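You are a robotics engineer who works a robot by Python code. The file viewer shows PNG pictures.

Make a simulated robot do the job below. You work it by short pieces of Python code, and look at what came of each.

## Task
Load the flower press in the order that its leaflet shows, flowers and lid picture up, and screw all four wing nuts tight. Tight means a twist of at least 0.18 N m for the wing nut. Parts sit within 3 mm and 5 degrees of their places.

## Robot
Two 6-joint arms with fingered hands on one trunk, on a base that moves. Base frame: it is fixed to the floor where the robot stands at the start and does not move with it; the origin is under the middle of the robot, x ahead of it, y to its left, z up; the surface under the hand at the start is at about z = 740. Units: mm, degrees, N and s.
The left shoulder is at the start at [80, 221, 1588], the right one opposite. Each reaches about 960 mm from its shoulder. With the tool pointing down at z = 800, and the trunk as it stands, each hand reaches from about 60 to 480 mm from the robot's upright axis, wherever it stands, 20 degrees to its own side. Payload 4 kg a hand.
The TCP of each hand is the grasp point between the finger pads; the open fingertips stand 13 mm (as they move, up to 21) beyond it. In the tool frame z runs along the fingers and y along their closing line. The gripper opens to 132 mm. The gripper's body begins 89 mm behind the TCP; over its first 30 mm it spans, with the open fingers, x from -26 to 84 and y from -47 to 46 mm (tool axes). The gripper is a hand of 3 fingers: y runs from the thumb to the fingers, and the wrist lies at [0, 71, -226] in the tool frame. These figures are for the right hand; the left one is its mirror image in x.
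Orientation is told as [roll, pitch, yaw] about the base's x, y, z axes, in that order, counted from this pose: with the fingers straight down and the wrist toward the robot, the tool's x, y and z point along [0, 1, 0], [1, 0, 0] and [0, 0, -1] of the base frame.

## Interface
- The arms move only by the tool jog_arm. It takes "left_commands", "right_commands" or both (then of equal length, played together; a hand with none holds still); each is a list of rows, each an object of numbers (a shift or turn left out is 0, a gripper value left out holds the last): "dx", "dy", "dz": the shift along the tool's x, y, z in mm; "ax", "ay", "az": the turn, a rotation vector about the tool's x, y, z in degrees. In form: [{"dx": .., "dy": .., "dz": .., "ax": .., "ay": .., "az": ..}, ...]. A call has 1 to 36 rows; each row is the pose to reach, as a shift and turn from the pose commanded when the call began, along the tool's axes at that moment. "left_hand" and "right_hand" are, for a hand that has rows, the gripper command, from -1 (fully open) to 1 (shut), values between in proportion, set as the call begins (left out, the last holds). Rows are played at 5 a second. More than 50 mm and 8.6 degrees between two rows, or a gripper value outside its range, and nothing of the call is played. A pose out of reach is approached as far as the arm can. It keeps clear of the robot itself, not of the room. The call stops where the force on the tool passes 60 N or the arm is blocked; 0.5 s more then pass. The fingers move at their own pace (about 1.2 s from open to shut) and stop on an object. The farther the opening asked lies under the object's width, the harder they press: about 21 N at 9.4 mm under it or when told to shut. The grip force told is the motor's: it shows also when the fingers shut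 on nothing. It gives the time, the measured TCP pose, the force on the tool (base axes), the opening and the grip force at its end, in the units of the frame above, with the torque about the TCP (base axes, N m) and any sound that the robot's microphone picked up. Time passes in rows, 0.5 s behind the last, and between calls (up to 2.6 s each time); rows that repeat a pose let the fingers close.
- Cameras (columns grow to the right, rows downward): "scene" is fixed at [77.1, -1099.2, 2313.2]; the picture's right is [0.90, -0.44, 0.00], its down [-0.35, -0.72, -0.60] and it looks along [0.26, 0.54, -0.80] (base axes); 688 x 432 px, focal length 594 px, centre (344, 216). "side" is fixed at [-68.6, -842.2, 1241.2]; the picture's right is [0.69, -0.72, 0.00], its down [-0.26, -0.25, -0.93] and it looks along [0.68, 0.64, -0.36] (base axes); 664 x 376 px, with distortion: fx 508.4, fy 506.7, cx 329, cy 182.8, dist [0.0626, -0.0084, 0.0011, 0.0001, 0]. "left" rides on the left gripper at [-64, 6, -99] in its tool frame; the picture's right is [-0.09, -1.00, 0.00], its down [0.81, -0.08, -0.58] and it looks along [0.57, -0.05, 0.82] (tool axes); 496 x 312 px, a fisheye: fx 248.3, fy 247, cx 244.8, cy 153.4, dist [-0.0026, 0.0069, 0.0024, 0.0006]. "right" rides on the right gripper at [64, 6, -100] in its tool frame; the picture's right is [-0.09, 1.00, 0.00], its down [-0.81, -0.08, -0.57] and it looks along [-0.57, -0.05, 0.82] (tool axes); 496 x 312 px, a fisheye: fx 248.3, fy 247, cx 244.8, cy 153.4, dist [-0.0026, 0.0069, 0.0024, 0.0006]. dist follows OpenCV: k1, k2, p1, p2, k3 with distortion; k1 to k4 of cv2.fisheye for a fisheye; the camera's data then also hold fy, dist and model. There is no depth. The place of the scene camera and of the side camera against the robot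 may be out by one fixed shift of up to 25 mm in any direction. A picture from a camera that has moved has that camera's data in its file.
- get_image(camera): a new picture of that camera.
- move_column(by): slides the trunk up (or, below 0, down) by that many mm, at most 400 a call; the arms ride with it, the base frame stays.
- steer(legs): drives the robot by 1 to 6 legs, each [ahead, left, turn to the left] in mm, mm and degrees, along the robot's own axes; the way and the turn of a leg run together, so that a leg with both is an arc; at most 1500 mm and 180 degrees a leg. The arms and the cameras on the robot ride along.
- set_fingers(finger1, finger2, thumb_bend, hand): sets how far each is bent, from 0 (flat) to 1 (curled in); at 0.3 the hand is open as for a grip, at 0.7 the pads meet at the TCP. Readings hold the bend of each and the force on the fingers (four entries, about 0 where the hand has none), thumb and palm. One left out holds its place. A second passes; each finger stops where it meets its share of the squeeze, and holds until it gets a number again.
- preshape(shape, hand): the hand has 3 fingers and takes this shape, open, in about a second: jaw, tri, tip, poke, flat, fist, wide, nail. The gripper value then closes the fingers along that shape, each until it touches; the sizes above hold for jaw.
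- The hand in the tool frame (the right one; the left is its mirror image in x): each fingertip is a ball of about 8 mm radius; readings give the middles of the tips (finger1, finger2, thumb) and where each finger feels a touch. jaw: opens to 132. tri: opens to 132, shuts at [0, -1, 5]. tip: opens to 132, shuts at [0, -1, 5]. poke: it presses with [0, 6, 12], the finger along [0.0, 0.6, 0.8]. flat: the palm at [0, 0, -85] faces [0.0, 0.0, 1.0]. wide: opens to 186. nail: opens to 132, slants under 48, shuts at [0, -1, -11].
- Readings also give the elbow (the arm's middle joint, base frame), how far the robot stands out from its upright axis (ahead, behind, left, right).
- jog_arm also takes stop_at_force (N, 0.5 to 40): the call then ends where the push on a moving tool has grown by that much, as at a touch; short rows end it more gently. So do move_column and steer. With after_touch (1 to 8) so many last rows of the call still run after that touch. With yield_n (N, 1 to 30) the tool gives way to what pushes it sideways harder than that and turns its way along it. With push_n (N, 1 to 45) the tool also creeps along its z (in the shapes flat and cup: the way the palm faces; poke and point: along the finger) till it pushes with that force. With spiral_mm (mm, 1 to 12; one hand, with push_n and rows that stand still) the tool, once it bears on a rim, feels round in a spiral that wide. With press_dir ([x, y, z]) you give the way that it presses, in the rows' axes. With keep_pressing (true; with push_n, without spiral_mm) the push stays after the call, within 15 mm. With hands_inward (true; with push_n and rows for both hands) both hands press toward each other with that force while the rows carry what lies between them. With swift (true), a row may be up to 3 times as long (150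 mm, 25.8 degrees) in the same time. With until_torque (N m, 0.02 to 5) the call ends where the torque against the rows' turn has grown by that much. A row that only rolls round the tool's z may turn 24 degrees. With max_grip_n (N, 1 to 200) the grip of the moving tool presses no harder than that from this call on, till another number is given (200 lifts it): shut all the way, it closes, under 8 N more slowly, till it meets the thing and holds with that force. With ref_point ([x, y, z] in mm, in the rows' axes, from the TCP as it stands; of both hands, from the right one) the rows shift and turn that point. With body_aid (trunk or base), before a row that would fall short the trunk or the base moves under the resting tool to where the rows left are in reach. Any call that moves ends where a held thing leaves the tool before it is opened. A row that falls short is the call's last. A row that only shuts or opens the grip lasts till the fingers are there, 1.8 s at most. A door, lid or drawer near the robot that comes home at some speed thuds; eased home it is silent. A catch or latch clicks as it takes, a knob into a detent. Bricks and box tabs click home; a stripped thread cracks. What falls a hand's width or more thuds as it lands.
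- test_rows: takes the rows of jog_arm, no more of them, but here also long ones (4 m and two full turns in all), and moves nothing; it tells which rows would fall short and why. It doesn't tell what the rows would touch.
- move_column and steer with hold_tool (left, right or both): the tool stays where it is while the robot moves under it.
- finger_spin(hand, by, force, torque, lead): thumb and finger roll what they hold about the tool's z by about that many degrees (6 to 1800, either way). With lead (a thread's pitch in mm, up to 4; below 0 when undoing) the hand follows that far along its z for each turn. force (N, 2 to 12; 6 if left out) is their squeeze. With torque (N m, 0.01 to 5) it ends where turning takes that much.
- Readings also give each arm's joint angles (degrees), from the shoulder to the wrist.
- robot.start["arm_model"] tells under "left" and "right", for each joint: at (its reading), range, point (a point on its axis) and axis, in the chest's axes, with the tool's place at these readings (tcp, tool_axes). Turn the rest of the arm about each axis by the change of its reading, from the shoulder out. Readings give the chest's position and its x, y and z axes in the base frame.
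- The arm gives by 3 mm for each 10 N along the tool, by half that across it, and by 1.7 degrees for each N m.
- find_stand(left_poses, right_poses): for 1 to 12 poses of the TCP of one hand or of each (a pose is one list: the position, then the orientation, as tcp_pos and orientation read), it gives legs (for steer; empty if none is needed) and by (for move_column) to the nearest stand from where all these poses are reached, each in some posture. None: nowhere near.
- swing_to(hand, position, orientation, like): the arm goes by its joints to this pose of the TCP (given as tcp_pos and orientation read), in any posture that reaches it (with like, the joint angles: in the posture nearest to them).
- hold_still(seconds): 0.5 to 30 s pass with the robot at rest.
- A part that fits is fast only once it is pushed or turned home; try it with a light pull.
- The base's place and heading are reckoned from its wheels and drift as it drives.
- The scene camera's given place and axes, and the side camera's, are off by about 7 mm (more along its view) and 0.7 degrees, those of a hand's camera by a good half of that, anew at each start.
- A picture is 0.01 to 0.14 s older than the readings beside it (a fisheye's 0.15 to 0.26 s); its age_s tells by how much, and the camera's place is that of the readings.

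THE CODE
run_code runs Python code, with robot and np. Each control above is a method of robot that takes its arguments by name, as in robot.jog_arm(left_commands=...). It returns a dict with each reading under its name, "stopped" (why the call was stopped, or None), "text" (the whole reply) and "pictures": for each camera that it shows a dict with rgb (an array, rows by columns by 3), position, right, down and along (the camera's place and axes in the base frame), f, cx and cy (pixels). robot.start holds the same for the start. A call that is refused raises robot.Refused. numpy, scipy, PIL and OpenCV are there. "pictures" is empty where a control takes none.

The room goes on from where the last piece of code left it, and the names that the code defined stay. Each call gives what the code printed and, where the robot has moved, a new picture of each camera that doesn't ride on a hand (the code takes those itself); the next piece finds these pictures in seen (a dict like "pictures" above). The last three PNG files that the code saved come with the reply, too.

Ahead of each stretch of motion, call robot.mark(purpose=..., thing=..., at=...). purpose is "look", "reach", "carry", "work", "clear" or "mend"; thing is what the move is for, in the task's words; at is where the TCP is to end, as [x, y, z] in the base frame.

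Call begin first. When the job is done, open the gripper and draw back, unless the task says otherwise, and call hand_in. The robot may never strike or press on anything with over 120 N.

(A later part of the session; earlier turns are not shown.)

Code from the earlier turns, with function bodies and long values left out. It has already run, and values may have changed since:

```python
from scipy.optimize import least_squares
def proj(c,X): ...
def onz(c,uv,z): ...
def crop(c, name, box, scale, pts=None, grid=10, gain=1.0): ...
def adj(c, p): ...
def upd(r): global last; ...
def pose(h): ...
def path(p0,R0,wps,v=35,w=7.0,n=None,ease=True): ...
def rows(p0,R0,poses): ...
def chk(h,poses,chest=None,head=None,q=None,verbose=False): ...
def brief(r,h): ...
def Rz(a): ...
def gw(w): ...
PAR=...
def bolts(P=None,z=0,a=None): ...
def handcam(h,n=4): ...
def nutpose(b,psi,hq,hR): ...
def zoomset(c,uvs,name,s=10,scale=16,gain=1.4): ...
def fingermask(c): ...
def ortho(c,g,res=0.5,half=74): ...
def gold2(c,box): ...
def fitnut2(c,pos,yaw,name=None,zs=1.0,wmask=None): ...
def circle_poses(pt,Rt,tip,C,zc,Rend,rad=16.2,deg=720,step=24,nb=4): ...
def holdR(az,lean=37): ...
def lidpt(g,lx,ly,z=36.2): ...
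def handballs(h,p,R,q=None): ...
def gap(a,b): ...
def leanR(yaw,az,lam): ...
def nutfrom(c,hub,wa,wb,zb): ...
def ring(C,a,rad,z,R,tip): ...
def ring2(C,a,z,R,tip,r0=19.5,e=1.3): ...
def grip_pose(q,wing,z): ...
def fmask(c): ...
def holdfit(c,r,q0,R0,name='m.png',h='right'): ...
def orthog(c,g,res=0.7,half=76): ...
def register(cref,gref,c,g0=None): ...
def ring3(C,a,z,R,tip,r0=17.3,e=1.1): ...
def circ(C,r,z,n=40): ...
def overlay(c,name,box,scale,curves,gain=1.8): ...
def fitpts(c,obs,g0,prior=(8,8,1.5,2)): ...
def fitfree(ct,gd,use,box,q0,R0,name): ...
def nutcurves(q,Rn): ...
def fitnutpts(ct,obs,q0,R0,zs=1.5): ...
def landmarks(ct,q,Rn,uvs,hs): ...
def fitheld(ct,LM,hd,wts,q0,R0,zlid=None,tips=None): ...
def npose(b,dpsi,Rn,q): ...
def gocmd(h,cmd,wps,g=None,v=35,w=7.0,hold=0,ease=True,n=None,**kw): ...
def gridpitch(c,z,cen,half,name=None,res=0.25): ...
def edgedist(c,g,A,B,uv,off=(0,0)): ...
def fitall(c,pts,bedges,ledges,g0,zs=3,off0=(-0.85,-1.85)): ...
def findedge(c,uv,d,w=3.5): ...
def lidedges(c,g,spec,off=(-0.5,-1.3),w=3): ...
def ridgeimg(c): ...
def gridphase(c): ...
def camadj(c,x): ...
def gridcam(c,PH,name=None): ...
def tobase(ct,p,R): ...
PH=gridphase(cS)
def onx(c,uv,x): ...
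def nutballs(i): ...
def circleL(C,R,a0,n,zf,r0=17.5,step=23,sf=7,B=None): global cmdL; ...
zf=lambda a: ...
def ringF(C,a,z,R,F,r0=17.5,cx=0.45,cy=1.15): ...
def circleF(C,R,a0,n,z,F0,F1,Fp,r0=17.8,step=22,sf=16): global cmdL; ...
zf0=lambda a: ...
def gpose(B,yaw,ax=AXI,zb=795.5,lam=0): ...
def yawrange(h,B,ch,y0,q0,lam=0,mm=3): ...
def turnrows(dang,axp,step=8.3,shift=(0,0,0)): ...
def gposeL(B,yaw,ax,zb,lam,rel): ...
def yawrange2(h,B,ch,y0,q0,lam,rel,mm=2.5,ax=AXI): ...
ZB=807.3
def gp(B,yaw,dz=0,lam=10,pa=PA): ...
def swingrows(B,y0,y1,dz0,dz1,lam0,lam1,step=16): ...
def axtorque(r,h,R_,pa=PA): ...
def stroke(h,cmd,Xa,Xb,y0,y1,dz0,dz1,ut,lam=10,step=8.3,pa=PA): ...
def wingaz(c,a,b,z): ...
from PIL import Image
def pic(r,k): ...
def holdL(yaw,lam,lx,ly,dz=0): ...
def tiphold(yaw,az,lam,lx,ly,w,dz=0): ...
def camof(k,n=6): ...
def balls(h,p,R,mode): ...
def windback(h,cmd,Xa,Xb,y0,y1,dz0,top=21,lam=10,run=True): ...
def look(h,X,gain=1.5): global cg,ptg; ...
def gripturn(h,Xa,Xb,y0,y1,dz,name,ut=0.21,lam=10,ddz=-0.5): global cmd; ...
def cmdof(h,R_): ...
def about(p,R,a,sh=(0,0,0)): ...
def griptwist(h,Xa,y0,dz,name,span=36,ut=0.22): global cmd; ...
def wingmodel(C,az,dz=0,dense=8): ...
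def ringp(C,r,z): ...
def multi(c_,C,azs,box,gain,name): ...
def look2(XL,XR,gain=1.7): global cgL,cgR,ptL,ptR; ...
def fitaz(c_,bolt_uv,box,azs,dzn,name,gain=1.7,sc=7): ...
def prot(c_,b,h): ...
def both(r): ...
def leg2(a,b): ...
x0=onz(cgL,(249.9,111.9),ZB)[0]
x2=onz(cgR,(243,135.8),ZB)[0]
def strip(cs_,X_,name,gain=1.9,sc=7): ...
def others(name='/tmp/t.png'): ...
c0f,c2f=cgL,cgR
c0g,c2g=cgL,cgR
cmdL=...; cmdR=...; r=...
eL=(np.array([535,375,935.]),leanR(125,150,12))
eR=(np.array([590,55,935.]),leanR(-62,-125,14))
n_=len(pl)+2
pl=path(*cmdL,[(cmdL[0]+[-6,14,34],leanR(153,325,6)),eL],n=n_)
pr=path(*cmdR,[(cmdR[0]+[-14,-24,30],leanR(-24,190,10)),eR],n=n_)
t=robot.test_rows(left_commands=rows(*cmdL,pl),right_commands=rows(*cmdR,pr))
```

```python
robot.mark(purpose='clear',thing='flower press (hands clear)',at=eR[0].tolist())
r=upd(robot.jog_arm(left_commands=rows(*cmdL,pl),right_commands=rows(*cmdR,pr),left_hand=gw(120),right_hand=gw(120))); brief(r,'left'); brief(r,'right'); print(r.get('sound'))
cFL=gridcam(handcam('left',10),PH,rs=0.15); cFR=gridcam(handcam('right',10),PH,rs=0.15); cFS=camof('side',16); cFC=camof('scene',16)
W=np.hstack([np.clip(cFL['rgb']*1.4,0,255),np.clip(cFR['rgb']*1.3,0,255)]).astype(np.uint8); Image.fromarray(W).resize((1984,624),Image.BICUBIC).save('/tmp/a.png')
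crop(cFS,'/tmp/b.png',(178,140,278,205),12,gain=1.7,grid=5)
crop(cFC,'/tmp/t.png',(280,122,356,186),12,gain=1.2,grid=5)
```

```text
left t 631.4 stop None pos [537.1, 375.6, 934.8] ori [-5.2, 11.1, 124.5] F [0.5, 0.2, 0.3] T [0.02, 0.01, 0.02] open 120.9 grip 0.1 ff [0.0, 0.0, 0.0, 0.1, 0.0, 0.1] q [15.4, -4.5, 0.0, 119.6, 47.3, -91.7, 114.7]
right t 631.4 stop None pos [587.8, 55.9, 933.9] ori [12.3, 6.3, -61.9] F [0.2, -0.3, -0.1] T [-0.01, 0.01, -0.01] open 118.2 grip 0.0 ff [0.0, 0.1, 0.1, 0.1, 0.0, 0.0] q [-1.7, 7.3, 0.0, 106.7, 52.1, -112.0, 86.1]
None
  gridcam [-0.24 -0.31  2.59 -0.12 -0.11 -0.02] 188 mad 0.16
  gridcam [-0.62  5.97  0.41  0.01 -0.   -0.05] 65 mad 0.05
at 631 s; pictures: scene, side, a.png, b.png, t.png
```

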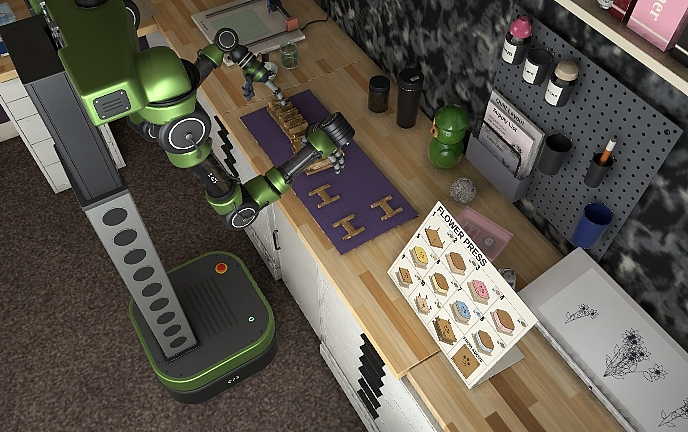

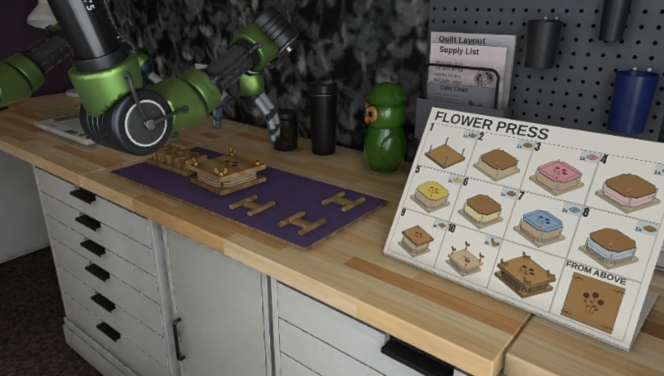

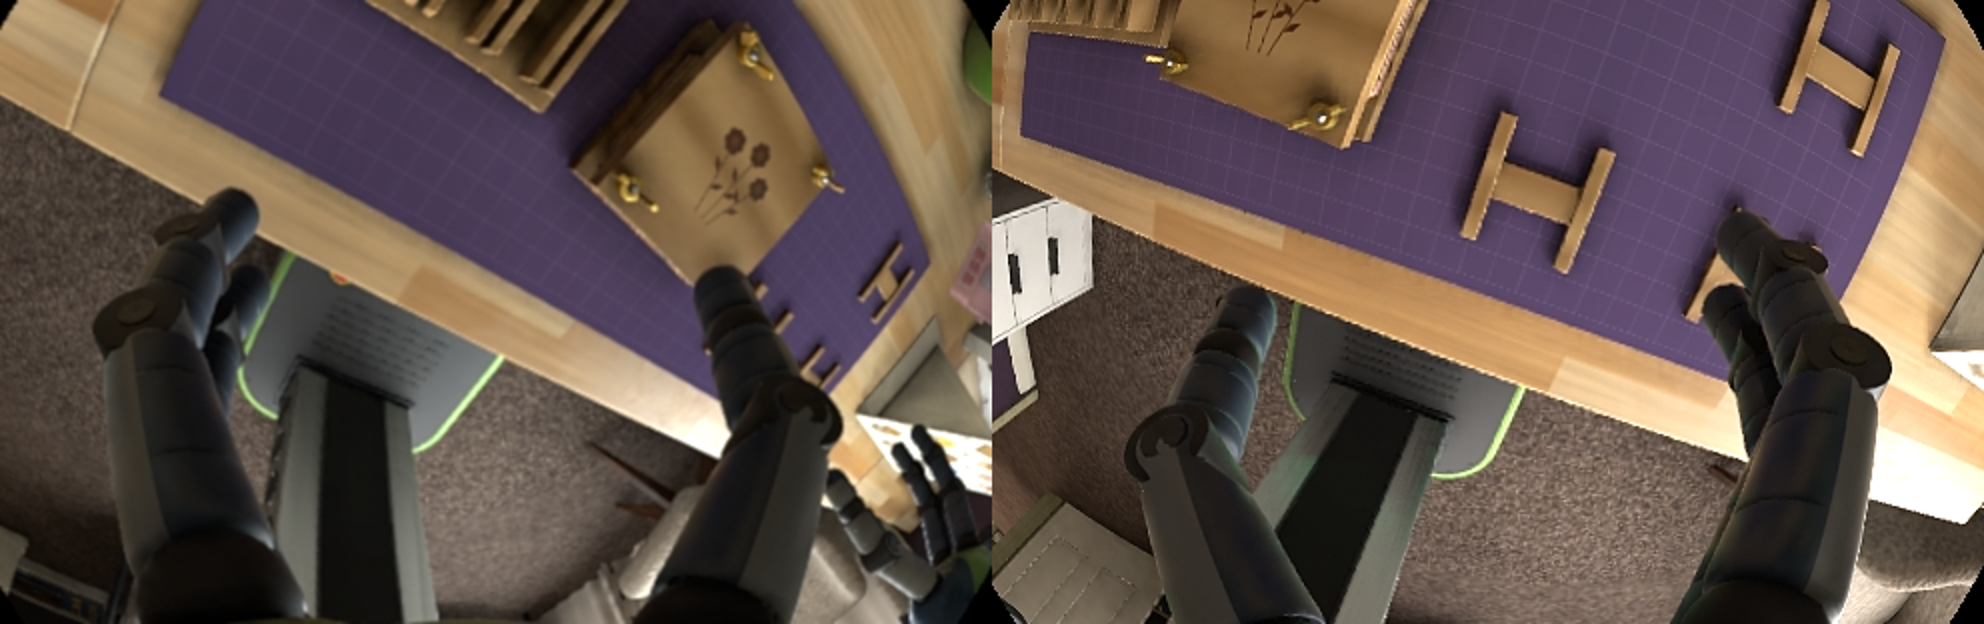

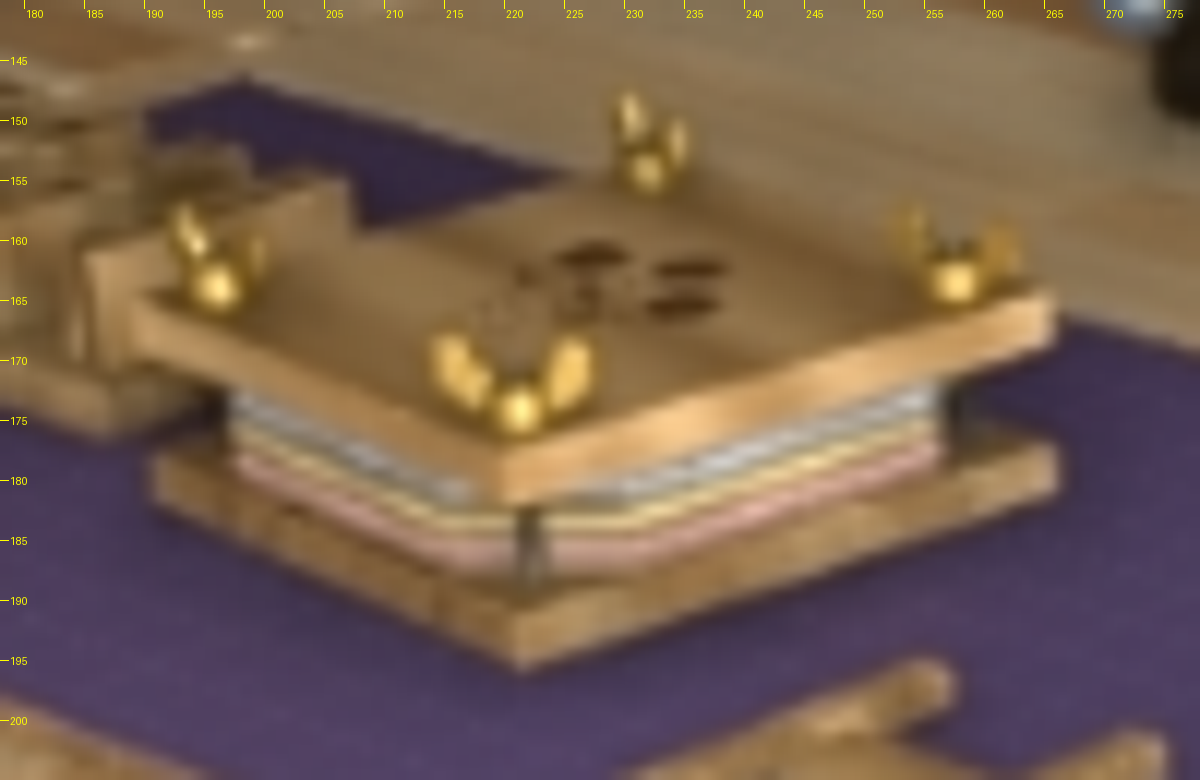

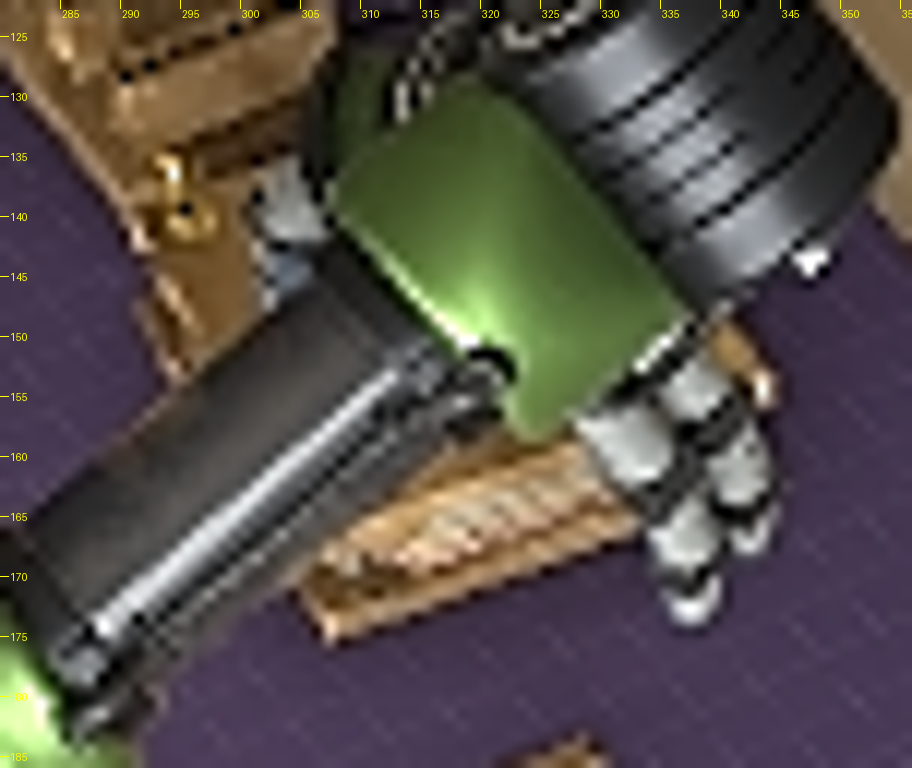

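```python
r=upd(robot.hold_still(seconds=3.0))
cF2=handcam('left',10); cFR2=handcam('right',10)
print('dims',PAR['dims'])
x0f=onz(cgL,(254.2,108),ZB)[0]; x2f=onz(cgR,(250.5,136.3),ZB)[0]; d_=x2f-x0f; yawP=np.degrees(np.arctan2(d_[1],d_[0]))+45; ctr=(x0f+x2f)/2
print('press',ctr.round(1),round(yawP,1),'moved',np.linalg.norm(ctr[:2]-PAR['press'][:2]).round(1),round(yawP-PAR['press'][3],1))
gP=np.array([ctr[0],ctr[1],762,yawP]); BB=bolts(gP,45.3,56.5)
T=[]
for a,b,B in((cFL,cF2,BB[0]),(cFL,cF2,BB[3]),(cFL,cF2,BB[2]),(cFR,cFR2,BB[1])):
    u=proj(a,[B])[0].astype(int); col=[]
    for c_ in(a,b):
        crop(c_,'/tmp/t.png',(u[0]-20,u[1]-20,u[0]+20,u[1]+20),8,gain=1.4,grid=0); col.append(np.array(Image.open('/tmp/t.png').convert('RGB')))
    T.append(np.vstack(col))
Image.fromarray(np.hstack(T)).save('/tmp/t.png')
cS=adj(cFS,PAR['S'])
obs=[((-70,70,35.8),(188.7,164.3)),((-70,-70,35.8),(220.7,177.3)),((70,-70,35.8),(265.8,164.2)),((-70,-70,-12),(221.5,196)),((70,-70,-12),(266.3,181))]
for X_,uv in obs: print(proj(cS,[gP[:3]+Rz(yawP)@np.array(X_)])[0].round(1),uv)
```

```text
dims [132.44  26.48 140.72   2.58   9.5  300.1  718.84]
press [646.9 221.9 807.3] -1.0 moved 23.3 -6.0
[186.6 166.5] (188.7, 164.3)
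[217.2 179.9] (220.7, 177.3)
[262.9 166. ] (265.8, 164.2)
[218.8 197.9] (221.5, 196)
[263.9 183. ] (266.3, 181)
at 634 s; pictures: scene, side, t.png
```

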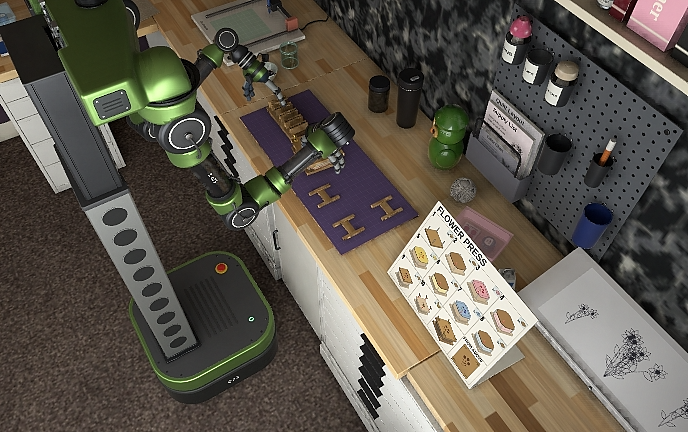

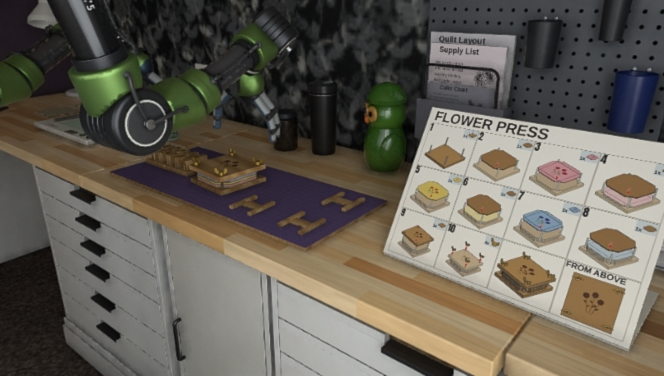

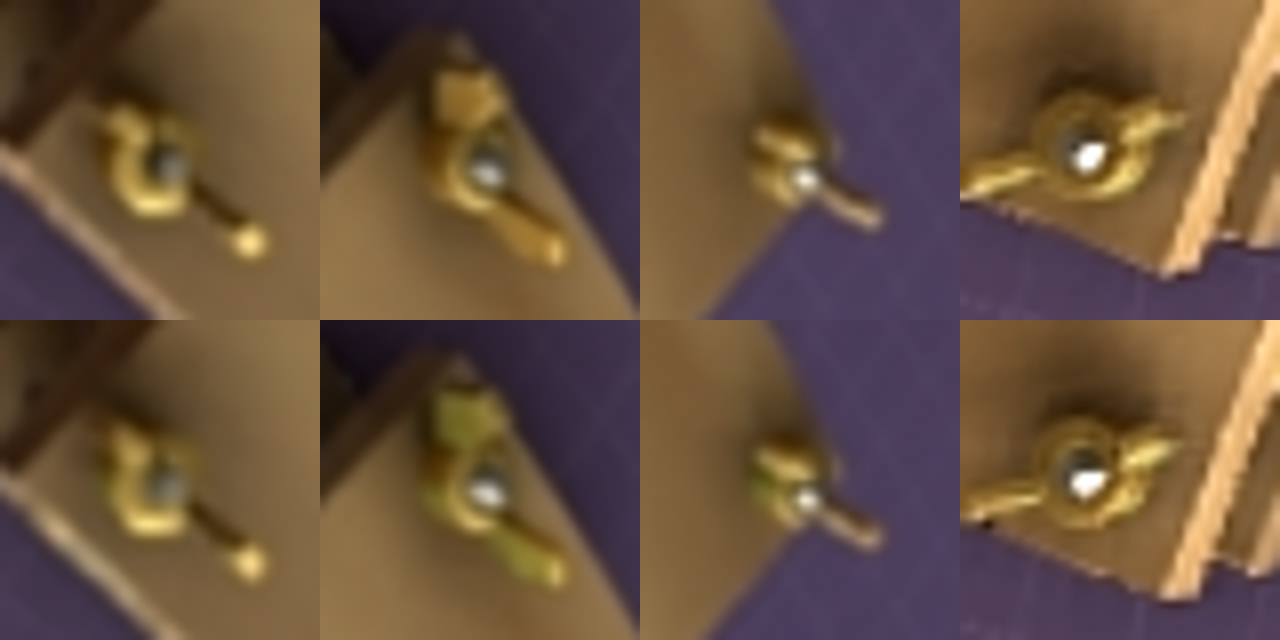

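```python
h=70.36
obs=[((-h,h,35.8),(188.7,164.3)),((-h,-h,35.8),(220.7,177.3)),((h,-h,35.8),(265.8,164.2)),((-h,-h,-12),(221.5,196)),((h,-h,-12),(266.3,181)),((-h,h,-12),(190.3,181.7))]
W_=lambda X_: gP[:3]+Rz(yawP)@np.array(X_,float)
f=lambda p: np.concatenate([proj(adj(cS,np.r_[p,0,0,0]),[W_(X_)])[0]-uv for X_,uv in obs])
s=least_squares(f,np.zeros(3)); print(s.x.round(1),s.fun.round(1)); cS2=adj(cS,np.r_[s.x,0,0,0])
a_=132.44/2; c_=a_-26.48
def outline(z):
    P=np.array([(-a_,c_),(-a_,-c_),(-c_,-a_),(c_,-a_)]); return np.array([W_((*(p+(q-p)*t),z)) for p,q in zip(P[:-1],P[1:]) for t in np.linspace(0,1,9)])
vert=np.array([W_((x,y,z)) for x,y in[(-a_,c_),(-a_,-c_),(-c_,-a_),(c_,-a_)] for z in np.linspace(0,24,9)])
overlay(cS2,'/tmp/t.png',np.array([182,155,272,200]),14,[(outline(0),(0,255,255)),(vert,(255,0,0))],gain=1.7)
```

```text
[-7.6  5.3  5.1] [ 0.1  0.1 -0.8  0.4 -0.  -0.2 -0.  -0.1  0.4  0.   0.5 -0.2]
at 634 s; pictures: t.png
```

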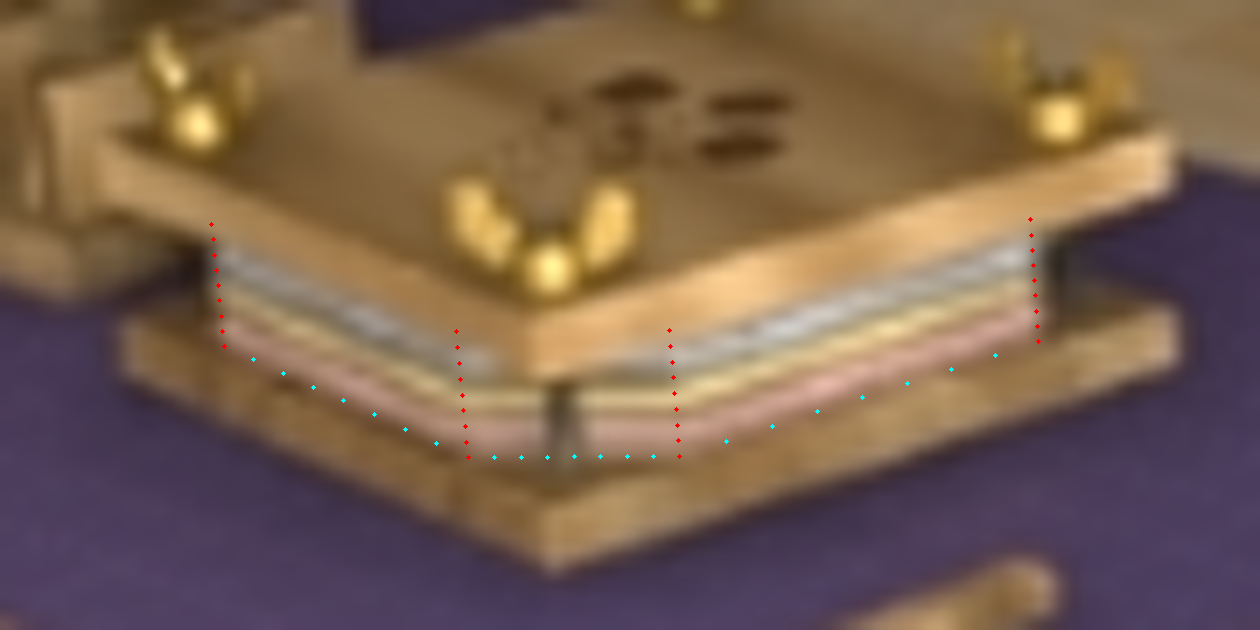

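Request:
hand_in()

```text
Handed in.
```

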